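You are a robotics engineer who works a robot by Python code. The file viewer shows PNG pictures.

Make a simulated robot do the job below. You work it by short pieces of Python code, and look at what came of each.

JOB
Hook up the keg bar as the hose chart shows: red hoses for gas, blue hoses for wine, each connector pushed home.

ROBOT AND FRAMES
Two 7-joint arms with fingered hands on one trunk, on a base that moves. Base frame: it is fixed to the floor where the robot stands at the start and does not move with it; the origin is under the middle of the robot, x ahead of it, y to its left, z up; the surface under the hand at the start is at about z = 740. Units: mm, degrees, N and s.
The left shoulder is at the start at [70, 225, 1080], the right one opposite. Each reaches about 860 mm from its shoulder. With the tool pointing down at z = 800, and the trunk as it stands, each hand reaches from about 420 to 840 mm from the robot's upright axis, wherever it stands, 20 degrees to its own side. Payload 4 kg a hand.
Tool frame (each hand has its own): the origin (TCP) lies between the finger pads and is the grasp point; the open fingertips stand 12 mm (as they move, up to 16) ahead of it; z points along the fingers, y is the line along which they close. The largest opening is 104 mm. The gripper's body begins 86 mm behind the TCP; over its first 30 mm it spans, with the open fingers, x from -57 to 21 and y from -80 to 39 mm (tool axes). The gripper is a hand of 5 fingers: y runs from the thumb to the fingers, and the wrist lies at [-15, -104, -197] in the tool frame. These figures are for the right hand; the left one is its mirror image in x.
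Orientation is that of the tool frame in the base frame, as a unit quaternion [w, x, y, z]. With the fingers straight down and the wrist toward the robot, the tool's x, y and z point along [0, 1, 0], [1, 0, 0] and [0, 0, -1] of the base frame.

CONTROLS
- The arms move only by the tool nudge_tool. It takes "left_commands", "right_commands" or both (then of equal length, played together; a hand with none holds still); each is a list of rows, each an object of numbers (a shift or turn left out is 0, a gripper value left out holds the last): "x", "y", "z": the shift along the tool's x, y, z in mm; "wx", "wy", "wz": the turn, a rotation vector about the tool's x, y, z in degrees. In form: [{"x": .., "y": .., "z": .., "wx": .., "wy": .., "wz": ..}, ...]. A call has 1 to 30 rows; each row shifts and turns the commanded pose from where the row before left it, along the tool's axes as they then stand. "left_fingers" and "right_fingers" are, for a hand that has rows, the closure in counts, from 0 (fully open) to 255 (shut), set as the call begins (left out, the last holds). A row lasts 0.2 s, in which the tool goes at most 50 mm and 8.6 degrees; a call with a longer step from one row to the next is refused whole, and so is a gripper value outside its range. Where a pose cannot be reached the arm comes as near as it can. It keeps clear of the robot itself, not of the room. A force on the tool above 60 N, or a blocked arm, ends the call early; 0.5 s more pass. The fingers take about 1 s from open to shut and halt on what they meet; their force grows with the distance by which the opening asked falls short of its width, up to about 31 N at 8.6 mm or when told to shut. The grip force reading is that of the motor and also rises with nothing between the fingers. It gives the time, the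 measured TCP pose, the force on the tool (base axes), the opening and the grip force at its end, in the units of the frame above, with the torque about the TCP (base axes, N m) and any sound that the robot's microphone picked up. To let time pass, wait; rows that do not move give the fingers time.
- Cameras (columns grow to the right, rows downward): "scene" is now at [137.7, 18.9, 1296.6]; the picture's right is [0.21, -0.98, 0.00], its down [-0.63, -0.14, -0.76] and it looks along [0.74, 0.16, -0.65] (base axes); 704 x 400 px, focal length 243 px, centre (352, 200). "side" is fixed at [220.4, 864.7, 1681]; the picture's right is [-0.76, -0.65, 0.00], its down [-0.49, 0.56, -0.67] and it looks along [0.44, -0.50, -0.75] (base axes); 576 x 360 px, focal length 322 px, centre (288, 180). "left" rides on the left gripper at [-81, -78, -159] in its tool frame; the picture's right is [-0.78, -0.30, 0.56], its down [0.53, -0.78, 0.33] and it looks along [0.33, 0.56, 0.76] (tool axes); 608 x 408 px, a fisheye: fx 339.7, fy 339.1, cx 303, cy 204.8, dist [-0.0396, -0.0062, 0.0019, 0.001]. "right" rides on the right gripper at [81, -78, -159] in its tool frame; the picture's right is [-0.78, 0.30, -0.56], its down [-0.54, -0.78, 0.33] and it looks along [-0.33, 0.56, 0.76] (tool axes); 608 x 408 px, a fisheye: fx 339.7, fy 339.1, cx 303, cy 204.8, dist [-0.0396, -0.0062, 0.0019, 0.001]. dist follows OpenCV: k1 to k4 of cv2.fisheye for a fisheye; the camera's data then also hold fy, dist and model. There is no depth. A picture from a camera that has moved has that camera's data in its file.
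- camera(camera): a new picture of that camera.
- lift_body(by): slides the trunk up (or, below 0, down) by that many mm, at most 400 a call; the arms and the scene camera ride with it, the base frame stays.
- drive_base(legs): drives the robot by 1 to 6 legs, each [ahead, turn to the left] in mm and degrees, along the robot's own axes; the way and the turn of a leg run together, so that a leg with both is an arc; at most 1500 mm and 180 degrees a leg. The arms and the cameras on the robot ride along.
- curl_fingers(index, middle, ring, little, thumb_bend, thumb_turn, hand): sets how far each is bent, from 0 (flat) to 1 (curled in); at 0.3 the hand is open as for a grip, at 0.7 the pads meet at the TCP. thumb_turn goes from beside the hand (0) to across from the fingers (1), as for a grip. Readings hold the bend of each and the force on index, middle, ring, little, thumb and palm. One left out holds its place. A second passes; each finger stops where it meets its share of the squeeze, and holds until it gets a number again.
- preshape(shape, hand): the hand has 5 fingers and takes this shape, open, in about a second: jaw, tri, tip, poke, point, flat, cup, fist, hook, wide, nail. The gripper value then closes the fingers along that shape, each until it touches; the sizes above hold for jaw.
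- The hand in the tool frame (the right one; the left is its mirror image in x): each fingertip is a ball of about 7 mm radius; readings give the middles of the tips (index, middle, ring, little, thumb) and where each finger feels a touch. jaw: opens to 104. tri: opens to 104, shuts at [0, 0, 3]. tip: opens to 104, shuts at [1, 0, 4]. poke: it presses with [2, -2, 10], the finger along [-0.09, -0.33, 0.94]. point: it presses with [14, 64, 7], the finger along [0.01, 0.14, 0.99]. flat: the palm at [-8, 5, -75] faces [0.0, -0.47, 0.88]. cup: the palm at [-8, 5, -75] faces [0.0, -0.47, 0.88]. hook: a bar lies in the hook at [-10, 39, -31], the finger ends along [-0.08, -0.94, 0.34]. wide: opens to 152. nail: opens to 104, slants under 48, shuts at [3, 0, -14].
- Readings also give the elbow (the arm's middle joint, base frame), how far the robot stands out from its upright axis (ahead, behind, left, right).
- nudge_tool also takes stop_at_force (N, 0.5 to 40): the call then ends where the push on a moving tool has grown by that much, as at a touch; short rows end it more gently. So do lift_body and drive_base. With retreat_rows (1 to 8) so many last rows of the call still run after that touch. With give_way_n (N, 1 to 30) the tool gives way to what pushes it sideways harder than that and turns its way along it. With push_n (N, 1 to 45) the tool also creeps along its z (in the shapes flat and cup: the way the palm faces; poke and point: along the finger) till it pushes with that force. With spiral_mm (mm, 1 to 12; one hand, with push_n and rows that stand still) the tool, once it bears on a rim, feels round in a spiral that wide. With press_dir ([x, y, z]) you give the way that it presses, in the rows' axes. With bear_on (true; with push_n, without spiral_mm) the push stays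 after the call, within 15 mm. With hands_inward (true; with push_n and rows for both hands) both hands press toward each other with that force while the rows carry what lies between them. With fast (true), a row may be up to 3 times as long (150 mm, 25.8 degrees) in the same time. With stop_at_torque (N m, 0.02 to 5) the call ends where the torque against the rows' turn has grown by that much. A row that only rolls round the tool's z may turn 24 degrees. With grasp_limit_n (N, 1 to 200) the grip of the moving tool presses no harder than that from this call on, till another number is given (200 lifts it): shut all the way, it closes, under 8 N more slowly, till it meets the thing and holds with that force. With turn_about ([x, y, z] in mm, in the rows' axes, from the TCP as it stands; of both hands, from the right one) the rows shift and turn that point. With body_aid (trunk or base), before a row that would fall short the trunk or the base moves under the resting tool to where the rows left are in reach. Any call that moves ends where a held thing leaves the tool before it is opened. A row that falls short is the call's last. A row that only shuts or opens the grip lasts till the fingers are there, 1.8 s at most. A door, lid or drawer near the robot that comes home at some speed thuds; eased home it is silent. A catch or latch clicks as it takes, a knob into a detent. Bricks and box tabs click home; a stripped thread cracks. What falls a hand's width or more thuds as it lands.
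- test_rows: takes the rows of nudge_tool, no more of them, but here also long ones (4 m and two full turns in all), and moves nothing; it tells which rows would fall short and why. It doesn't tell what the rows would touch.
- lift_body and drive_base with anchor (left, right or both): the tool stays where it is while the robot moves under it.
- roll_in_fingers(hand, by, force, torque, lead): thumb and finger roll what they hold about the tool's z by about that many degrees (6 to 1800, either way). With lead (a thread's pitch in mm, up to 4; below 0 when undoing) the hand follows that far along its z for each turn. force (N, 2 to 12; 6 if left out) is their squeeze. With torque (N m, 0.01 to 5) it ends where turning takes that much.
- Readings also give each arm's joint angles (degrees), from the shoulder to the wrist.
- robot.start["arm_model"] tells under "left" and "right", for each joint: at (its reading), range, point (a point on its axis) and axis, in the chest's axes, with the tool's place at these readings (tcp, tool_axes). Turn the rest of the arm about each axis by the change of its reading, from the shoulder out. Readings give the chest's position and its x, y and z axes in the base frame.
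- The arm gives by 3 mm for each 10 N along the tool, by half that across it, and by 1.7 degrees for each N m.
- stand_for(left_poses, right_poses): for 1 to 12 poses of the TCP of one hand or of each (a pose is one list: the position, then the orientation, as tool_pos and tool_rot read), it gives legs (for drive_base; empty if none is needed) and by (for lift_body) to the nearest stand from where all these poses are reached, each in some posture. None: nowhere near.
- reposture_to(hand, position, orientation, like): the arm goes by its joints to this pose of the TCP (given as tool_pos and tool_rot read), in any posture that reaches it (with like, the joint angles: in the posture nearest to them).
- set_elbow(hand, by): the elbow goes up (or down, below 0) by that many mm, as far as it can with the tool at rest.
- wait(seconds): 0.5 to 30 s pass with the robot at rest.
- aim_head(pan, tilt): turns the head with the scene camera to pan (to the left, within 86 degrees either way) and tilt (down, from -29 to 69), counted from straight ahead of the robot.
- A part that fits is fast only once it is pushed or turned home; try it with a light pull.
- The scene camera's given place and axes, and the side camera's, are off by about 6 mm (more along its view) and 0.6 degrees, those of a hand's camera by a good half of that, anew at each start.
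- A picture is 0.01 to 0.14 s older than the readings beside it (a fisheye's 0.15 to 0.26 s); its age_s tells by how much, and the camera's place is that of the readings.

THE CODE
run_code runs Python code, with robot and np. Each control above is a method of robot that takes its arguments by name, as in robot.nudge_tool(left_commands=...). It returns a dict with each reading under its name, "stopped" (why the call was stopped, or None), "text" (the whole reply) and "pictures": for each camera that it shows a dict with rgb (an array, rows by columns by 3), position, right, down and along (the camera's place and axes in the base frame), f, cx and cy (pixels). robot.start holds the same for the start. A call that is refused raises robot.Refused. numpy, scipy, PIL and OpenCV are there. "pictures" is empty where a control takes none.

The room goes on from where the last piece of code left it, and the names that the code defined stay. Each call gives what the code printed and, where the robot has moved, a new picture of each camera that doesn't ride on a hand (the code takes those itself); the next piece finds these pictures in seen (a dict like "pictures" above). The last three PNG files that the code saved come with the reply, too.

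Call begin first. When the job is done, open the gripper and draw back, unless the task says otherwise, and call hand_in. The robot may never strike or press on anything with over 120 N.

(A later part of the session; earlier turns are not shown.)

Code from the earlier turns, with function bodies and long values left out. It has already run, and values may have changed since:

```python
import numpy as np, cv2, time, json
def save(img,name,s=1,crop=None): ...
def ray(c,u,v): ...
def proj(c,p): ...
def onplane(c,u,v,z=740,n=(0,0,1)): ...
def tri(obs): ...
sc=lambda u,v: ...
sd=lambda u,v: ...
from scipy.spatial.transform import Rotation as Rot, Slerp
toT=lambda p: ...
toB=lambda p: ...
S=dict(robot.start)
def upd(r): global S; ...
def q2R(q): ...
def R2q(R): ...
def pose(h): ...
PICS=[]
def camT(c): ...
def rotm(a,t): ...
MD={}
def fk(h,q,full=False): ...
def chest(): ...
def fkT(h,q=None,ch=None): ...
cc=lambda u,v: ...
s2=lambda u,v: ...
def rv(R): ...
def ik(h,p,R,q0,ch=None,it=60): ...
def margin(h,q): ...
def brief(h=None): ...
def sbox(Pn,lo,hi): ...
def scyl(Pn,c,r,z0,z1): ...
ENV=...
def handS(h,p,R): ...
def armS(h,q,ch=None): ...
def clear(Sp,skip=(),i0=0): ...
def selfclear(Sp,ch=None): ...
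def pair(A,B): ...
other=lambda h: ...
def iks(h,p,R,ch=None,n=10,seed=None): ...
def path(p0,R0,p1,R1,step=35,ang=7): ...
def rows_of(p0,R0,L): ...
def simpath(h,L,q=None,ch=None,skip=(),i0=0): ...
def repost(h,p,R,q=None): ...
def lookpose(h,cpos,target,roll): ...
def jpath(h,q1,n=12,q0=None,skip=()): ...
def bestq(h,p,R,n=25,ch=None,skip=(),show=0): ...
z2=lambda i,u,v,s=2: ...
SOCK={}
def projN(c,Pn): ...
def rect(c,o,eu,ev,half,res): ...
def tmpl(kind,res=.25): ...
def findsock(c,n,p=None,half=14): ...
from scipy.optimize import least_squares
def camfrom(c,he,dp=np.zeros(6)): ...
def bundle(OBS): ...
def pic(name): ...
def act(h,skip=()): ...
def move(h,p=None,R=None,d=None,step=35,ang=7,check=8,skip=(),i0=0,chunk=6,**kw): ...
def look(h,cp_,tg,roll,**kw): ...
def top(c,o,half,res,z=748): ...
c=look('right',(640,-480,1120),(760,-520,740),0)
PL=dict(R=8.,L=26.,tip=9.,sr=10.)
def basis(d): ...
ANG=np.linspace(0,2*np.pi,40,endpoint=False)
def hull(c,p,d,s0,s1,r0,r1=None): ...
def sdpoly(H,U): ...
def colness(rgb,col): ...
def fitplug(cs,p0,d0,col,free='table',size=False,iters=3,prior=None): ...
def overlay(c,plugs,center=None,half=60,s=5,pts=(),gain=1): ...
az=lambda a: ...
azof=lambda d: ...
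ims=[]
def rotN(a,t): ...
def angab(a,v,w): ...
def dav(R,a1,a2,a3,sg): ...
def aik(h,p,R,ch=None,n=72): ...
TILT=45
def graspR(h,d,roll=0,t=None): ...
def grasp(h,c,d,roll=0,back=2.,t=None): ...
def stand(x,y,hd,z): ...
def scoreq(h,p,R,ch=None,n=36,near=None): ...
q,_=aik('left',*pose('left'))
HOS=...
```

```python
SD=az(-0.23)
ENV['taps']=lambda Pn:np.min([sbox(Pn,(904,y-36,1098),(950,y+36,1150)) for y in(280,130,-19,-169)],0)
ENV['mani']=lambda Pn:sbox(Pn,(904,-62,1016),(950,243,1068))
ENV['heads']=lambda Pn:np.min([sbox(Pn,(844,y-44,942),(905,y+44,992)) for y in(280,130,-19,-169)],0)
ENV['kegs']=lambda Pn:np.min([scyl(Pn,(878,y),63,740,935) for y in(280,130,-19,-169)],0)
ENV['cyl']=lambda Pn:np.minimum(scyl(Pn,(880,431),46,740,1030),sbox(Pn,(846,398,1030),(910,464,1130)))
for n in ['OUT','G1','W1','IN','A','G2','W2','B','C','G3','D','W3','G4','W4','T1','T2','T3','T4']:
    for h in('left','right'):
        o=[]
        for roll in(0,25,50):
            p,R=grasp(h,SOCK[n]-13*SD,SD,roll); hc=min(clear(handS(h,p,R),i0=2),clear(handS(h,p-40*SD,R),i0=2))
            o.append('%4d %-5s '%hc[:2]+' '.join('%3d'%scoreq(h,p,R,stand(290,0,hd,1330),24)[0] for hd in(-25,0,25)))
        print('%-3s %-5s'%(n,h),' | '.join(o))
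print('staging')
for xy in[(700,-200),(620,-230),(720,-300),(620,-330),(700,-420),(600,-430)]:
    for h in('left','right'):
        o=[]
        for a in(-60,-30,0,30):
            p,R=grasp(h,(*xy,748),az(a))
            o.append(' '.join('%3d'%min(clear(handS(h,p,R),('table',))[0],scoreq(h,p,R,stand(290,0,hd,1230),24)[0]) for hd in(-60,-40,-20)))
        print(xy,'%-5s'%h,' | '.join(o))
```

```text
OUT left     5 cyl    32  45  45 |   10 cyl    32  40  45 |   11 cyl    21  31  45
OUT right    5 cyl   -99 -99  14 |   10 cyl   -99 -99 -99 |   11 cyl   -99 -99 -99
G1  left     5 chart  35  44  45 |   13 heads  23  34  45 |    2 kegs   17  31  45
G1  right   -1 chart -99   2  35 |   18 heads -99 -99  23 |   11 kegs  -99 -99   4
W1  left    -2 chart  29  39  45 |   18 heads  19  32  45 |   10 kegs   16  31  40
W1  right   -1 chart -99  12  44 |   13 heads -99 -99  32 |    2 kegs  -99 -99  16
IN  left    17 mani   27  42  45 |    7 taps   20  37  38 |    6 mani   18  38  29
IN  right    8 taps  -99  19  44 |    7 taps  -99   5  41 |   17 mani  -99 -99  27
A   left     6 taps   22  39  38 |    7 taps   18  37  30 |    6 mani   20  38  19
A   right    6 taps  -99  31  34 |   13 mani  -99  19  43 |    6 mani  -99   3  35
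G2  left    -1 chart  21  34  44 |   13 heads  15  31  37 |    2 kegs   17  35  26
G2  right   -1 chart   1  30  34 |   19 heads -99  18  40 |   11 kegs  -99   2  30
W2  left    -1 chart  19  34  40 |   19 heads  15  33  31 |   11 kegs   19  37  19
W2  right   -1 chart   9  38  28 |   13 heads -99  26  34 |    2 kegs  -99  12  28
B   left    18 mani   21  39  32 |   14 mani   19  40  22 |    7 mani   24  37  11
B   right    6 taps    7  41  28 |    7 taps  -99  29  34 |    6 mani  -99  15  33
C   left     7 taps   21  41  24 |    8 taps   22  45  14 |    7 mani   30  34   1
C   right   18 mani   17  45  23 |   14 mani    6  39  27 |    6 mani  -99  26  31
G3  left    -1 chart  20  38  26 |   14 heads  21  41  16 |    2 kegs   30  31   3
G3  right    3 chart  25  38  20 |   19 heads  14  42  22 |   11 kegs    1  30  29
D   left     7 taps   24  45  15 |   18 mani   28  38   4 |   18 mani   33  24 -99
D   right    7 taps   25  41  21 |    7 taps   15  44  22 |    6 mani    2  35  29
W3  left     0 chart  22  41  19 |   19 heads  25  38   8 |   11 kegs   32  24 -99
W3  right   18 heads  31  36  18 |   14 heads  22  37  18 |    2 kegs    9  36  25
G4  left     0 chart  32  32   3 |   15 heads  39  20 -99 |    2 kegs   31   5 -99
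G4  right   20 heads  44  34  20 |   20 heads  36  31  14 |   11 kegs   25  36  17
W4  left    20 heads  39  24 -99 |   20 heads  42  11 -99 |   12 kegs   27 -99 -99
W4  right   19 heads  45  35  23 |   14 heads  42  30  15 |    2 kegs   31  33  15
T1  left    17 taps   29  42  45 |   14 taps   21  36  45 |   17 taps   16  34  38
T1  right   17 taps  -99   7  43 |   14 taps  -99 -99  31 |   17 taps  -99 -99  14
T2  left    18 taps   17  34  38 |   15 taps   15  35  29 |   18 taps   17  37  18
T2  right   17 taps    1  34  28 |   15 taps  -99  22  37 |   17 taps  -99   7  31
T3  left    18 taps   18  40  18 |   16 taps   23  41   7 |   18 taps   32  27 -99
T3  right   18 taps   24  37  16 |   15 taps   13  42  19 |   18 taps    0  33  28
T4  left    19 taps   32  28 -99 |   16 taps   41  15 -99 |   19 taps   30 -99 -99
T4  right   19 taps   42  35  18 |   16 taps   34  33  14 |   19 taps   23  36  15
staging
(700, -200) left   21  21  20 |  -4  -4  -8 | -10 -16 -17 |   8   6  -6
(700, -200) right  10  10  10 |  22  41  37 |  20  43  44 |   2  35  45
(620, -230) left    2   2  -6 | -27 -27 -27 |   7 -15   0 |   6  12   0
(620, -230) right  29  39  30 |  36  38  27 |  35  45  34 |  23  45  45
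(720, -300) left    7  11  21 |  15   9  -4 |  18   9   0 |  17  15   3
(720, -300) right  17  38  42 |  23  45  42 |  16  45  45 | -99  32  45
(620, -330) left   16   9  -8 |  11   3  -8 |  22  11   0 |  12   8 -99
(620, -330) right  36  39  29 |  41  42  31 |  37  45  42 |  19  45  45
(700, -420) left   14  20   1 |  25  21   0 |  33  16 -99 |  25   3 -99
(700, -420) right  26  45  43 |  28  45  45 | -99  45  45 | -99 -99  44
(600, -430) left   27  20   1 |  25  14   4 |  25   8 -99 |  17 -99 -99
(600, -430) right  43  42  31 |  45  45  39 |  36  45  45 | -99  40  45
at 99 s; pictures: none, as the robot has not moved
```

```python
PL.update(R=7.8,L=25.)
def fingers(h,v,n=1,**kw):
    return upd(robot.nudge_tool(**{h+'_commands':[{}]*n,h+'_fingers':int(v)},**kw))
def plan(h,p,R,**kw):
    s=simpath(h,path(*pose(h),np.array(p,float),R),**kw); print(h,'plan',s,'best',scoreq(h,p,R,near=np.array(S[h+'_joint angles']))); return s
pa,da,_=fitplug([PICS[19],PICS[20]],(523.6,-184.9,748),az(100),'b')
p,R=grasp('right',pa,da); print(p,azof(da))
plan('right',p+[0,0,70],R)
p2,R2=grasp('right',(630,-330,748),az(0)); print(scoreq('right',p2,R2))
fingers('right',186); print(S['right_finger_gap'],S['right_fingertips'])
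move('right',p+[0,0,70],R); brief('right')
c=pic('right'); f=fitplug([c],pa,da,'b'); print(f[0],azof(f[1]),f[2]); save(c,'a.png',2)
```

```text
[ 524.6 -189.3  750.5] 101.32005520338706
right plan {'ok': True, 'clear': (69.7, 'table', 0), 'self': 197, 'pair': 640, 'margin': 1, 'q': array([  63.8,   44.4, -107.5,   77.9,  129.3,  -80.6,  170.8])} best (33.288037436312436, array([  62. ,   44.8, -104.5,   78. ,  -52.5,   81.7,   -8.3]))
(45.0, array([ 20.6,  63.6, -70.6,  82.9,   1.3,  19.5, -12. ]))
23.5 [[1.2, 15.3, 2.7], [-8.7, -4.4, -48.0], [-24.1, -7.2, -55.6], [-35.8, -8.1, -62.7], [-0.3, -15.9, 1.1]]
right p [ 526.2 -190.4  821.3] F [0.1 0.7 1.2] gap 25.5 ff [0.0, 0.0, 0.0, 0.0, 0.0, 0.0] q [61, 45, -103, 78, 126, -82, 172] el [ 454. -447. 1157.]
[ 523.7 -187.5  748. ] 103.23666925257497 0.22305936091901057
at 106 s; pictures: scene, side, a.png
```

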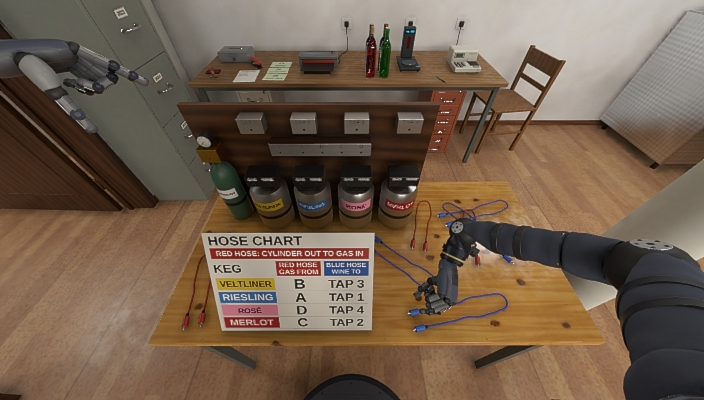

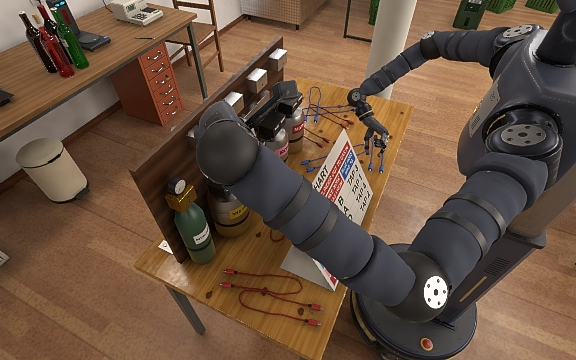

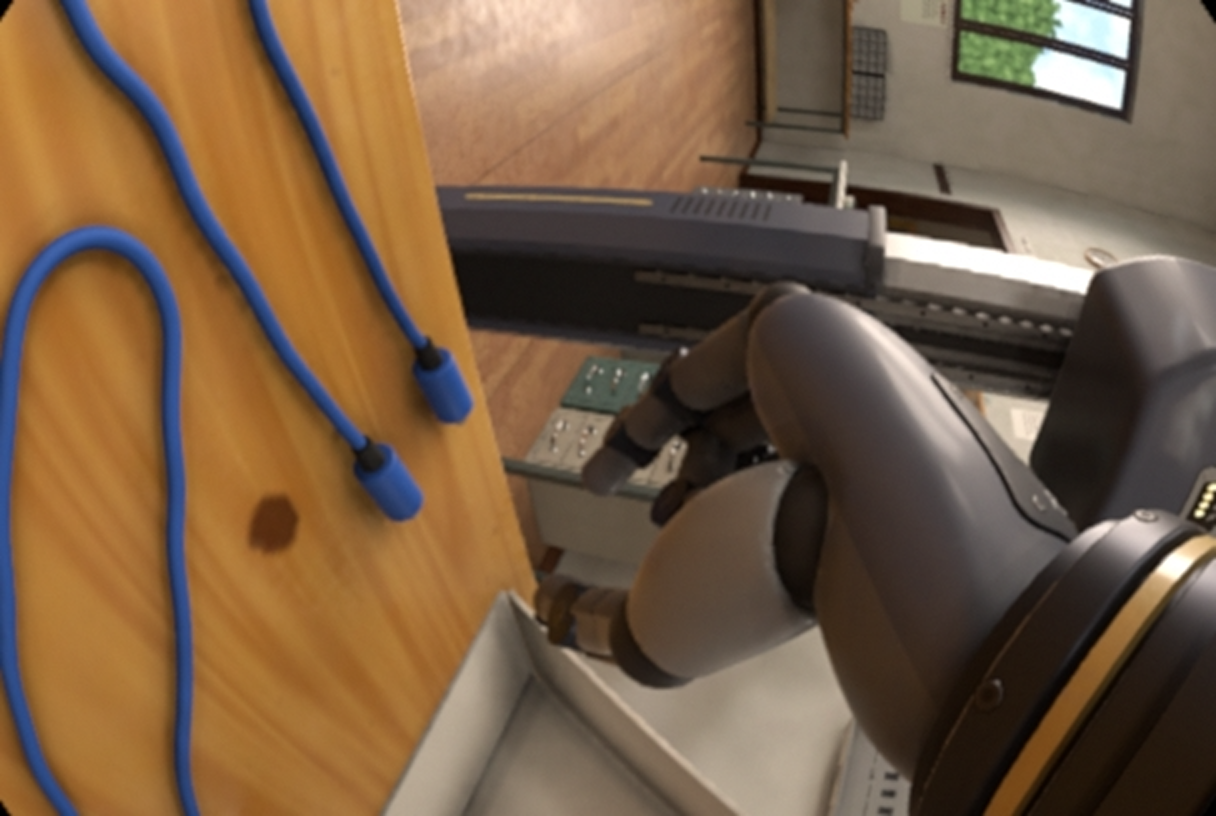

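```python
move('right',d=(0,-120,150))
pu,Ru=pose('right'); s,q=scoreq('right',pu,Ru); print(s,q,jpath('right',q))
if jpath('right',q)[0][0]>30:
    repost('right',pu,Ru,q); brief('right')
    plan('right',p+[0,0,40],R)
    move('right',p+[0,0,40],R); brief('right'); print(act('right'))
```

```text
17.97184136021241 [  89.9   64.1 -118.3   89.2  -45.4   97.   -11.2] ((68.7, 'heads', 0), 241, 629)
right p [ 528.8 -309.1  972.8] F [0.3 0.2 0.2] gap 25.5 ff [0.0, 0.0, 0.0, 0.0, 0.1, 0.0] q [86, 65, -113, 89, -47, 98, -10] el [ 396. -515. 1265.]
right plan {'ok': True, 'clear': (39.6, 'table', 0), 'self': 195, 'pair': 629, 'margin': 21, 'q': array([  64.2,   40. , -114.5,   71.9,  -46.1,   77.4,  -14.8])} best (32.74876911234675, array([  64. ,   40. , -114.3,   71.8,  -46.3,   77.5,  -14.7]))
right p [ 523.9 -189.   792.3] F [-0.5  0.1 -0.1] gap 25.5 ff [0.1, 0.1, 0.0, 0.1, 0.0, 0.1] q [64, 40, -114, 73, -47, 78, -14] el [ 473. -424. 1159.]
((42.0, 'table', 0), (186.0, 'kegs', 20))
at 117 s; pictures: scene, side
```

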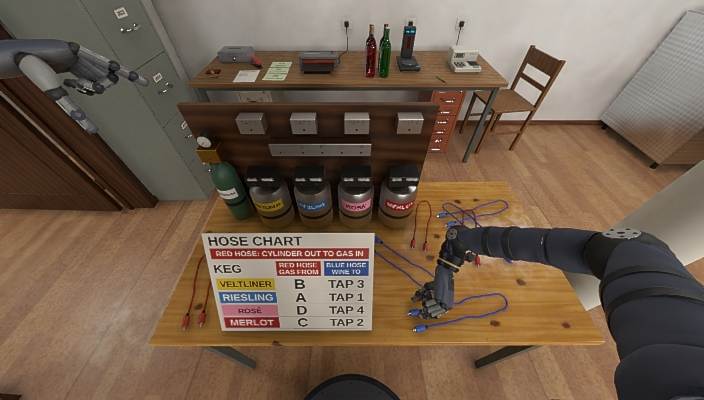

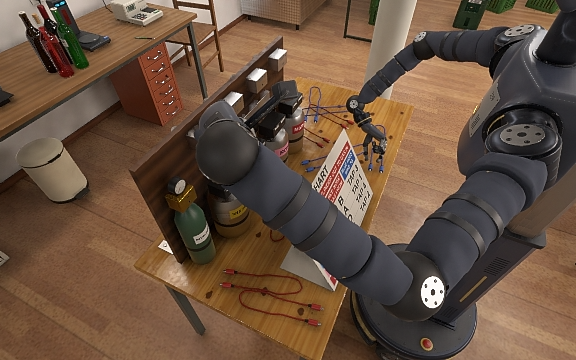

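```python
def tips(h):
    p,R=pose(h); return p+np.array(S[h+'_fingertips'])@R.T
move('right',p+[0,0,14],R,step=15)
r=move('right',p+[0,0,-3],R,step=3,check=None,stop_at_force=3); brief('right'); print(tips('right')[[0,4]]); print(r['text'][:300])
c=pic('right'); save(overlay(c,[(pa,da)],half=70,s=6),'a.png')
```

```text
STOP stopped in row 6 (right hand): the force on the tool changed by as much as was asked; the commanded pose now lies on the row's line, as far along as the tool got
right p [ 524.6 -190.6  750.9] F [ 0.6 -1.4  1.1] gap 27.4 ff [0.5, 0.1, 0.1, 0.1, 0.0, 0.0] q [60, 36, -115, 64, -45, 77, -20] el [ 478. -402. 1133.]
[[ 503.8 -191.3  747.8]
 [ 545.5 -183.5  748.9]]
t: 119.8
left_tool_pos: [570.1, 569.3, 1299.4]
left_tool_rot: [0.271, 0.737, 0.606, -0.125]
left_force: [0.5, -0.3, 0.1]
left_torque: [0.0, 0.0, -0.01]
left_finger_gap: 104.0
left_grip_force: 0.0
left_shape: tip
left_bend: [0.3, 0.93, 0.95, 0.96, 0.33, 0.97]
left_finger forces: [0.0, 0.0, 0.1, 0.1,
at 120 s; pictures: scene, side, a.png
```

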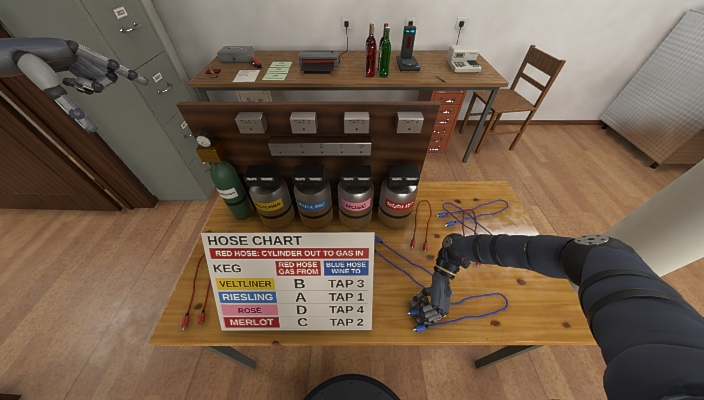

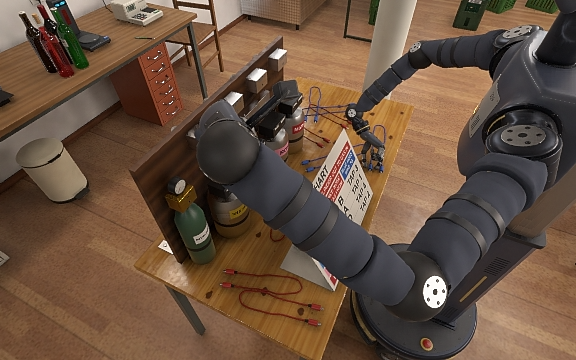

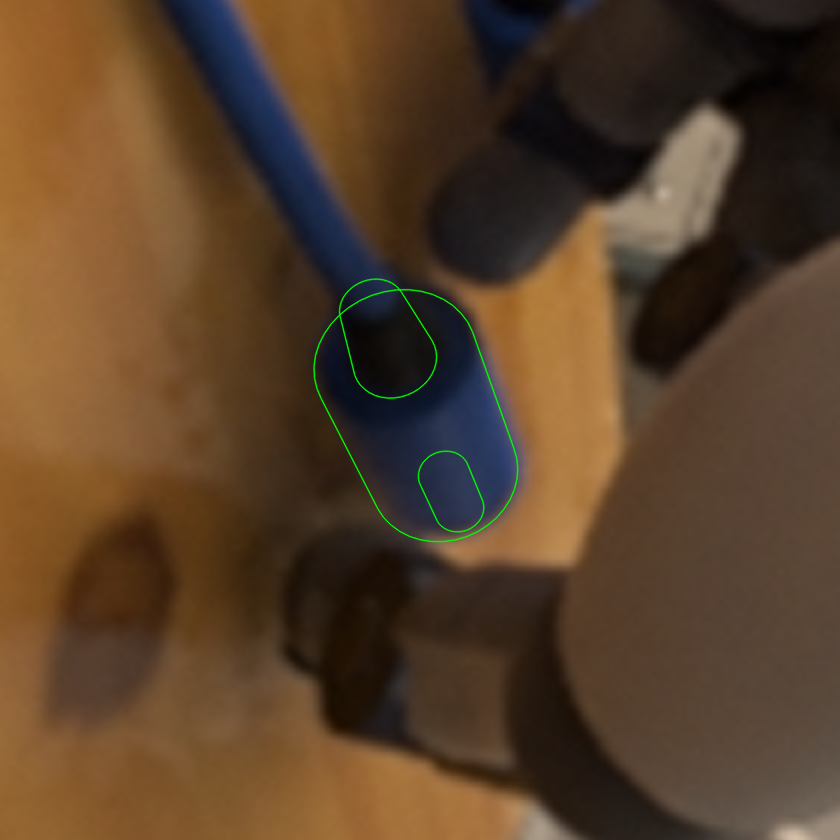

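```python
def rel(h,d,n=1,**kw):
    R=pose(h)[1]; v=R.T@np.array(d,float)/n
    return upd(robot.nudge_tool(**{h+'_commands':[dict(x=float(v[0]),y=float(v[1]),z=float(v[2]))]*n},**kw))
rel('right',(0,0,.4))
r=fingers('right',255,3,grasp_limit_n=18); brief('right'); print(S['right_grip_force'],S['right_fingertips'],r['stopped'])
print([l for l in r['text'].split('\n') if 'touch' in l or 'sound' in l])
c1=pic('right')
r=rel('right',(0,0,80),8); brief('right'); print(S['right_grip_force'],S['right_fingertips'],r['stopped'])
upd(robot.wait(seconds=.5)); c2=pic('right')
def nominal(h,c=None,back=2.):
    p,R=pose(h) if c is None else c['tool']; t=np.radians(TILT); d=R@np.array([np.cos(t)*(1 if h=='left' else -1),0,np.sin(t)])
    return p+3.5*R[:,2]+back*d,d
save(np.hstack([overlay(c,[nominal('right',c)],half=60,s=5,gain=1.5) for c in (c1,c2)]),'a.png'); save(c2,'b.png',2)
```

```text
right p [ 524.4 -190.7  751.4] F [-0.3  0.1  1.7] gap 8.4 ff [8.8, 0.1, 0.0, 0.0, 6.6, 0.0] q [60, 36, -115, 64, -45, 77, -20] el [ 473. -402. 1133.]
12.6 [[1.9, 12.5, 4.1], [-8.8, -3.9, -48.0], [-24.7, -7.6, -55.9], [-36.6, -8.3, -62.1], [0.2, -12.5, 2.6]] None
['right_touch: [[1.6, 9.8, 6.2], -, -, -, [1.1, -8.2, 4.1]]']
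right p [ 523.7 -190.   831.5] F [0.6 0.6 1. ] gap 12.2 ff [7.9, 0.0, 0.0, 0.0, 7.6, 0.0] q [70, 45, -114, 81, -47, 78, -10] el [ 467. -439. 1184.]
8.1 [[1.9, 12.5, 4.1], [-7.7, -1.8, -58.9], [-24.8, -4.4, -65.4], [-36.4, -5.7, -69.9], [0.2, -12.5, 2.6]] None
at 124 s; pictures: scene, side, a.png, b.png
```

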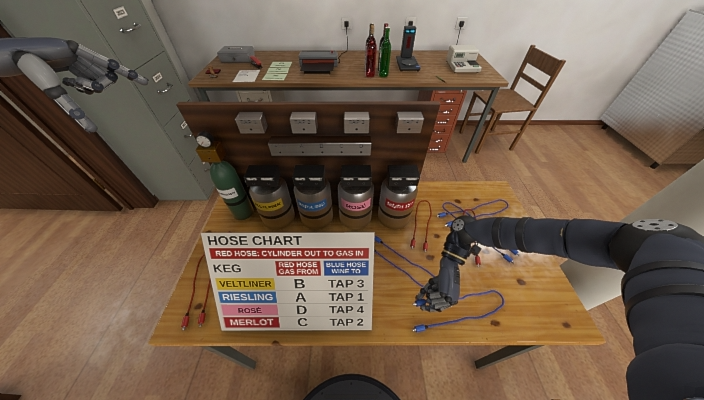

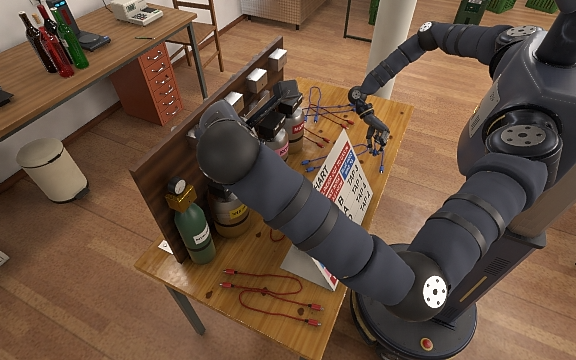

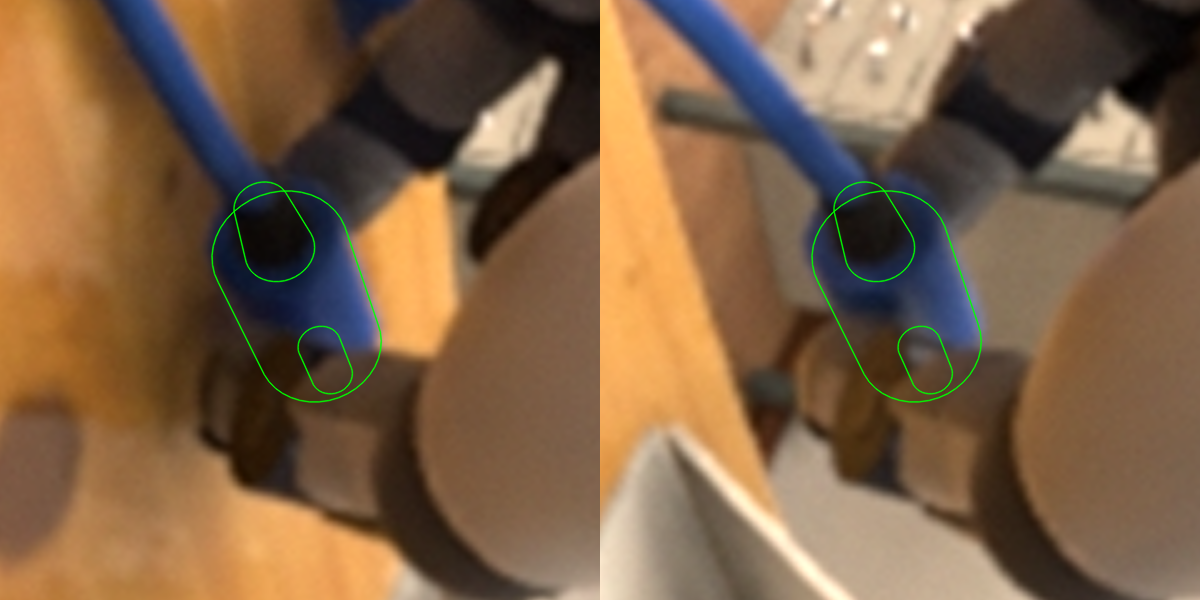

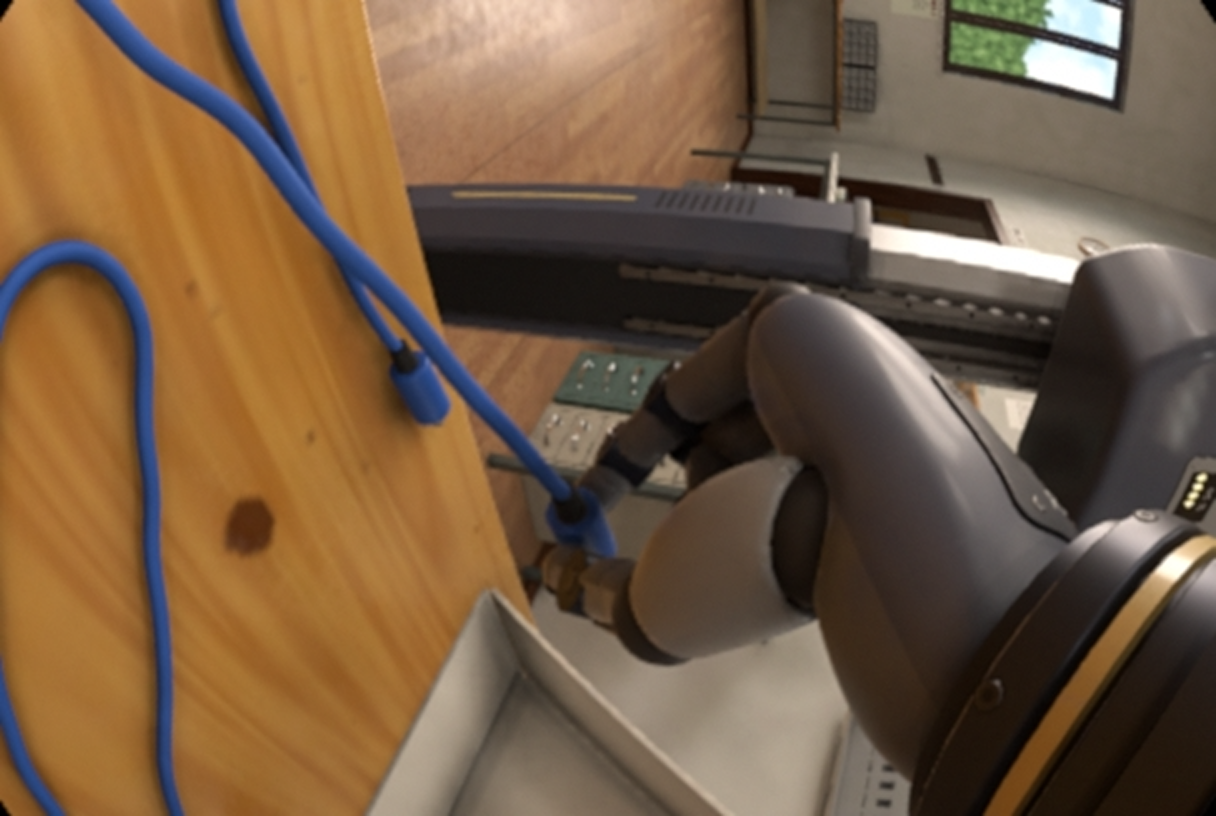

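```python
def laydown(h,xy,a,t=None,zc=60,opento=186):
    p,R=grasp(h,(*xy,748),az(a),t=t)
    move(h,p+[0,0,zc],R,step=25,ang=6); move(h,p+[0,0,8],R,step=15,check=None)
    r=move(h,p+[0,0,-3],R,step=3,check=None,stop_at_force=2.5); print('down at',pose(h)[0])
    rel(h,(0,0,.4)); fingers(h,opento,3); upd(robot.wait(seconds=.5))
    rel(h,(0,0,50),4)
p,R=grasp('right',(620,-360,748),az(-5)); plan('right',p+[0,0,60],R)
laydown('right',(620,-360),-5); brief('right')
c=pic('right'); save(c,'a.png',2)
```

```text
right plan {'ok': True, 'clear': (59.6, 'table', 0), 'self': 201, 'pair': 648, 'margin': 33, 'q': array([ 30.5,  75.5, -82.4,  95.4,  26.5,  15.7, -28.2])} best (45.0, array([ 36.1,  75.6, -89.2,  95.4,  32.3,  16.4, -32.9]))
STOP stopped in row 4 (right hand): the force on the tool changed by as much as was asked; the commanded pose now lies on the row's line, as far along as the tool got
down at [ 613.7 -358.   751.4]
right p [ 615.8 -359.4  801.6] F [0.5 0.5 0.5] gap 28.0 ff [0.1, 0.1, 0.0, 0.0, 0.0, 0.0] q [29, 74, -82, 94, 27, 17, -30] el [ 295. -536. 1191.]
at 136 s; pictures: scene, side, a.png
```

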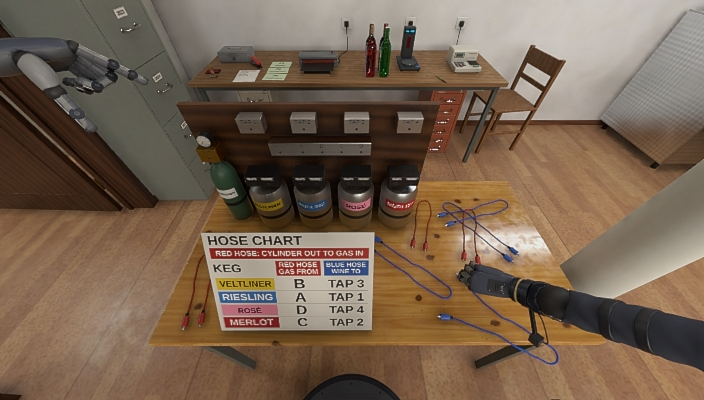

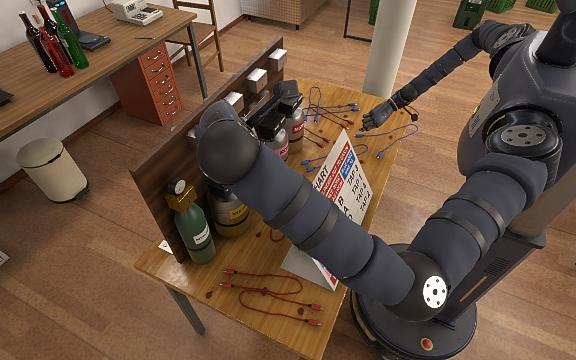

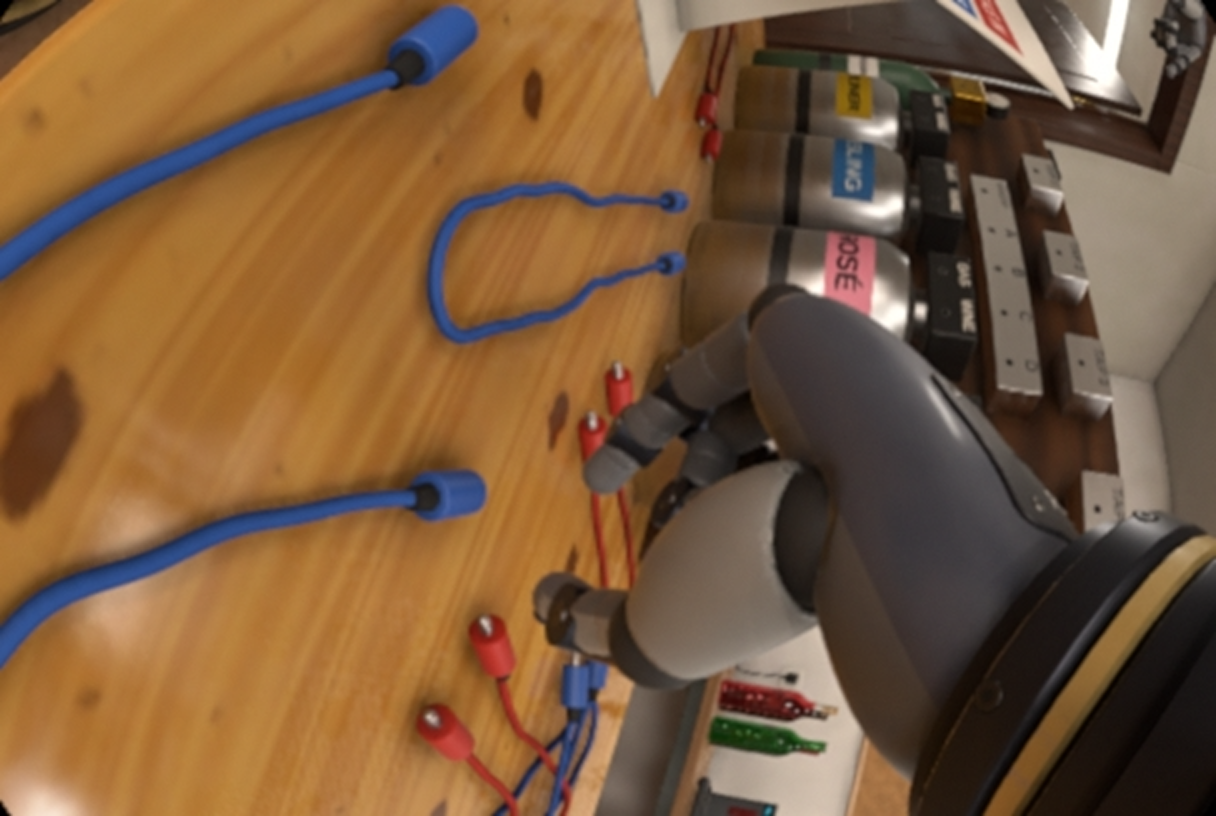

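```python
def guess(c,uv,uv2,s=2):
    a=onplane(c,(uv[0]+.5)/s-.5,(uv[1]+.5)/s-.5,748); b=onplane(c,(uv2[0]+.5)/s-.5,(uv2[1]+.5)/s-.5,748); d=a-b; return a,d/np.linalg.norm(d)
def colness(rgb,col):
    a=rgb.astype(np.float32); R_,G_,B_=a[...,0],a[...,1],a[...,2]
    if col=='b': return np.clip(((B_-R_)/(B_+R_+10)+.22)/.55,0,1)
    return np.clip(((R_-G_)/(R_+G_+10)-.25)/.27,0,1)
PL.update(R=7.6,L=25.)
fa=fitplug([c],*guess(c,(450,495),(410,498)),'b'); fb=fitplug([c],*guess(c,(437,42),(395,76)),'b')
for f in(fa,fb): print(f[0],azof(f[1]),f[2])
save(np.hstack([overlay(c,[f],half=40,s=5) for f in(fa,fb)]),'a.png')
cs=pic('scene'); save(top(cs,(720,-330),(370,370),.8,z=744),'b.png')
```

```text
[ 625.1 -353.3  748. ] 29.89278169663222 0.05294213117490658
[ 509.7 -268.3  748. ] 85.1619091238286 0.0731080308727485
at 136 s; pictures: a.png, b.png
```

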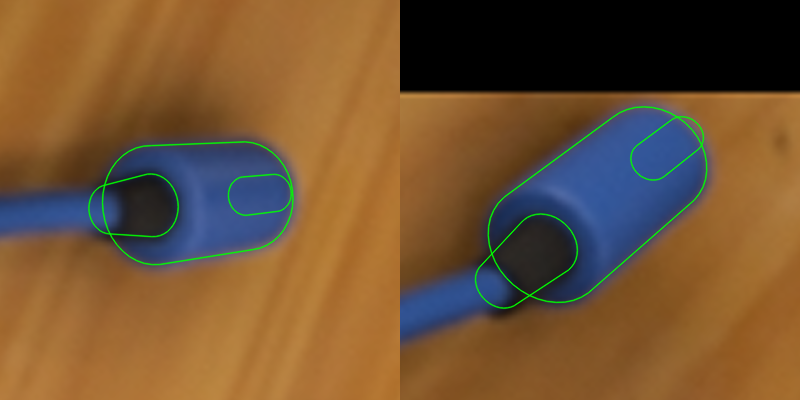

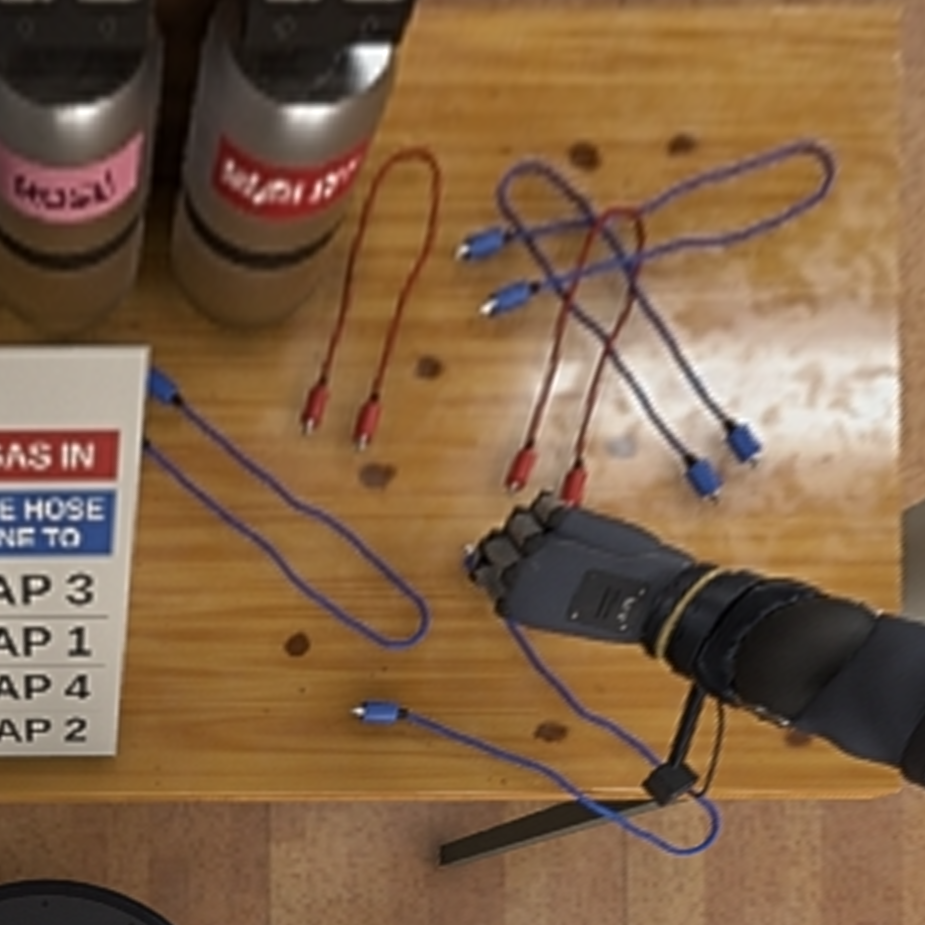

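```python
PL.update(R=8.,L=26.)
HELD={}
def handmask(h):
    return None
def pick(h,f,col,t=None,back=2.,lift=30,limit=200,hover=45,opento=186,**kw):
    p,R=grasp(h,f[0],f[1],t=t,back=back)
    if abs(S[h+'_finger_gap']-27)>4: fingers(h,opento,3)
    move(h,p+[0,0,hover],R,**kw); upd(robot.wait(seconds=.5)); c1=pic(h)
    g=fitplug([c1],f[0],f[1],col); print('seen',g[0],round(azof(g[1]),1),round(g[2],2),'shift',g[0]-f[0])
    if g[2]>.25 or np.linalg.norm(g[0]-f[0])>15: save(overlay(c1,[f,g],half=60),'a.png'); raise Exception('fit doubtful')
    p,R=grasp(h,g[0],g[1],t=t,back=back)
    move(h,p+[0,0,20],R,step=15,check=None); upd(robot.wait(seconds=.5)); c2=pic(h)
    g=fitplug([c2],g[0],g[1],col,iters=2); print('seen',g[0],round(azof(g[1]),1),round(g[2],2))
    p,R=grasp(h,g[0],g[1],t=t,back=back)
    move(h,p+[0,0,10],R,step=10,check=None)
    r=rel(h,(0,0,-14),5,stop_at_force=3); print('touch at',pose(h)[0],'want',p,S[h+'_finger forces'])
    if pose(h)[0][2]>p[2]+3.5: c3=pic(h); save(overlay(c3,[g],half=60),'a.png'); raise Exception('stopped high')
    rel(h,(0,0,.3)); c3=pic(h)
    fingers(h,255,6,grasp_limit_n=limit); c4=pic(h)
    print('closed',S[h+'_finger_gap'],S[h+'_finger forces'],S[h+'_fingertips'][0],S[h+'_fingertips'][4])
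    r=rel(h,(0,0,lift),max(1,int(lift/8))); upd(robot.wait(seconds=.5)); c5=pic(h)
    print('lifted',r['stopped'],S[h+'_finger_gap'],S[h+'_finger forces'],S[h+'_grip_force'],S[h+'_touch'] if h+'_touch' in S else '')
    HELD[h]=dict(col=col)
    save(np.hstack([overlay(c2,[g],half=50,s=4),overlay(c3,[g],half=50,s=4,gain=1.5),overlay(c5,[nominal(h,c5,back)],half=50,s=4,gain=1.5)]),'pick_%s.png'%h)
fa=fitplug([c],*fa[:2],'b')
pick('right',fa,'b'); brief('right')
```

```text
seen [ 624.9 -353.6  748. ] 31.7 0.15 shift [0.4 0.1 0. ]
seen [ 624.7 -352.4  748. ] 32.7 0.16
touch at [ 622.9 -354.9  751.7] want [ 620.9 -354.8  750.5] [0.2, 0.0, 0.0, 0.1, 1.0, 0.0]
closed 7.5 [28.3, 0.0, 0.1, 0.0, 28.0, 0.0] [0.9, 10.4, 3.4] [-0.8, -12.7, 1.6]
lifted None 9.4 [11.6, 0.0, 0.1, 0.0, 12.2, 0.0] 14.0 [[1.3, 6.4, 4.9], None, None, None, [1.2, -9.6, 3.4]]
right p [ 622.  -355.6  782.2] F [-0.1  0.3  0.2] gap 9.4 ff [11.6, 0.0, 0.1, 0.0, 12.2, 0.0] q [52, 62, -104, 65, -10, 56, -11] el [ 371. -509. 1171.]
at 146 s; pictures: scene, side, pick_right.png
```

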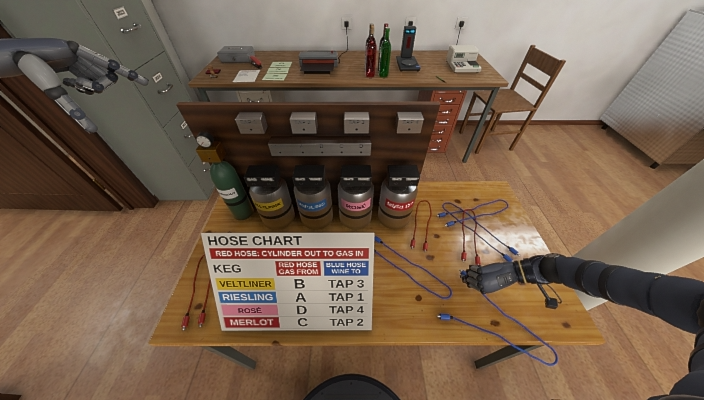

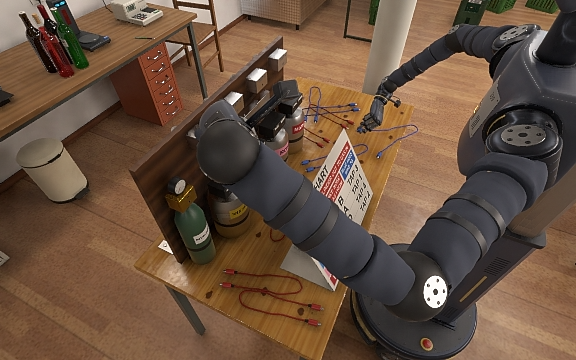

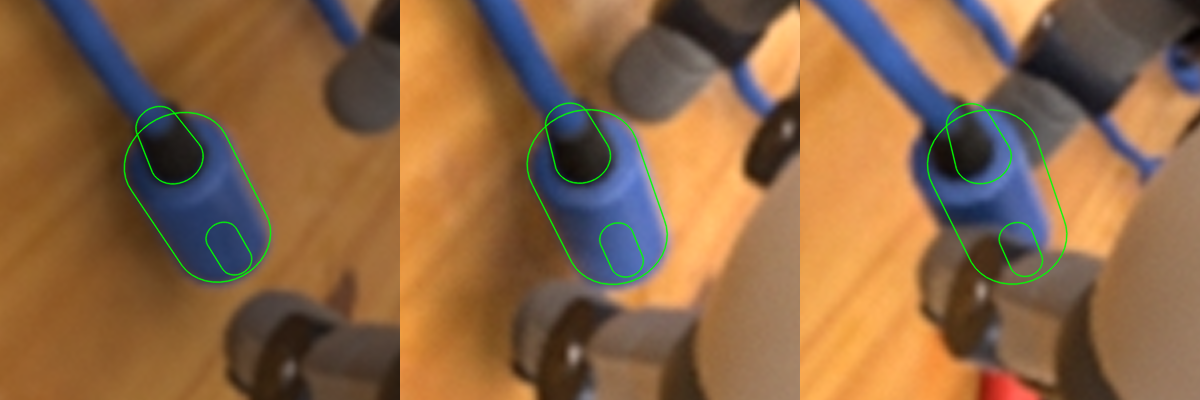

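```python
PL.update(R=7.6,L=25.5)
p,R=grasp('right',(690,-260,1000),az(30)); plan('right',p,R)
move('right',p,R,step=20); brief('right')
for roll in(-60,-30,0,30,60):
    pl,Rl=lookpose('left',np.array((660,20,1130.)),(700,-260,1060),roll); print(roll,pl,scoreq('left',pl,Rl)[0],simpath('left',path(*pose('left'),pl,Rl)))
```

```text
right plan {'ok': True, 'clear': (59.0, 'table', 0), 'self': 238, 'pair': 657, 'margin': 39, 'q': array([  86.3,   71.4, -108.1,   97.7,  -32.2,   45.2,   34.6])} best (45.0, array([  80.8,   71.8, -101.3,   97.7,  -35.3,   46.2,   36.8]))
right p [ 684.2 -262.7 1002.3] F [0.5 0.1 0.3] gap 8.7 ff [11.3, 0.1, 0.1, 0.0, 11.3, 0.1] q [84, 72, -106, 98, -33, 46, 34] el [ 359. -531. 1264.]
-60 [ 653.9 -164.8 1068.7] 7.11615047057352 {'ok': True, 'clear': (-20.0, 'chart', 17), 'self': 68, 'pair': 52, 'margin': 33, 'q': array([ 31.8,   9.7, -48.2,  81.5, 119. , -34.4,   8.8])}
-30 [ 665.5 -159.7 1055.1] 16.233806318114592 {'ok': True, 'clear': (-16.2, 'chart', 21), 'self': 76, 'pair': 55, 'margin': 29, 'q': array([ 38.4,   6.1, -45.4,  69.5, 121.7, -50.4, -22. ])}
0 [ 682.6 -155.8 1049.3] 34.78713898440333 {'ok': True, 'clear': (13.5, 'chart', 22), 'self': 93, 'pair': 60, 'margin': 27, 'q': array([ 46.6,   3.5, -45.5,  60.9, 118.6, -61.3, -46.5])}
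30 [ 700.8 -154.1 1052.8] 33.44092637610922 {'ok': True, 'clear': (51.3, 'chart', 22), 'self': 109, 'pair': 64, 'margin': 26, 'q': array([ 53.4,   2.6, -47.2,  59.1, 112.2, -66.4, -66.9])}
60 [ 715.  -155.  1064.6] 34.1384441815776 {'ok': True, 'clear': (80.0, 'chart', 23), 'self': 120, 'pair': 65, 'margin': 27, 'q': array([ 57.8,   3.7, -50.3,  65. , 103.5, -66.4, -83. ])}
at 150 s; pictures: scene, side
```

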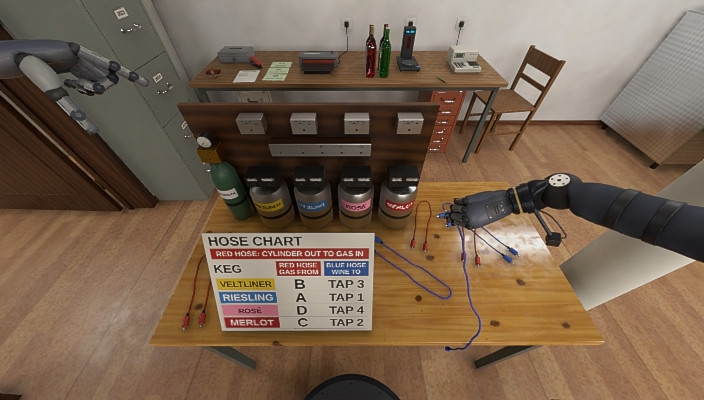

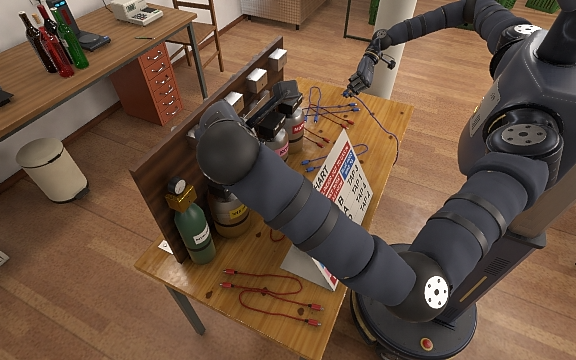

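```python
cl=look('left',(650,50,1150),(700,-260,1070),30); cr=pic('right'); brief('right'); print(S['right_fingertips'],S['right_touch'])
n=nominal('right')
save(np.hstack([overlay(c_,[n],half=60,s=5,gain=1.3) for c_ in(cl,cr)]),'a.png'); save(cl,'b.png',2); save(cr,'c.png',2)
```

```text
off [ 2.5 -0.2  3.9] 0.2 []
pic 33 ((57.9, 'chart', 23), (57.9, 'chart', 23))
left p [ 696.4 -123.5 1075.4] F [0.7 0.  0.3] gap 104.0 ff [0.0, 0.0, 0.1, 0.1, 0.1, 0.0] q [52, 8, -46, 69, 111, -66, -60] el [ 506.  261. 1090.]
right p [ 683.4 -262.6 1002.4] F [ 0.   0.  -0.4] gap 9.4 ff [10.8, 0.0, 0.0, 0.0, 11.0, 0.1] q [84, 72, -106, 98, -33, 46, 35] el [ 360. -533. 1263.]
[[0.2, 9.9, 3.8], [-7.8, -2.0, -58.8], [-25.6, -3.9, -65.4], [-36.3, -5.9, -71.2], [-0.1, -12.3, 2.3]] [[2.2, 6.1, 5.3], None, None, None, [1.3, -8.5, 4.1]]
at 159 s; pictures: scene, side, a.png, b.png, c.png
```

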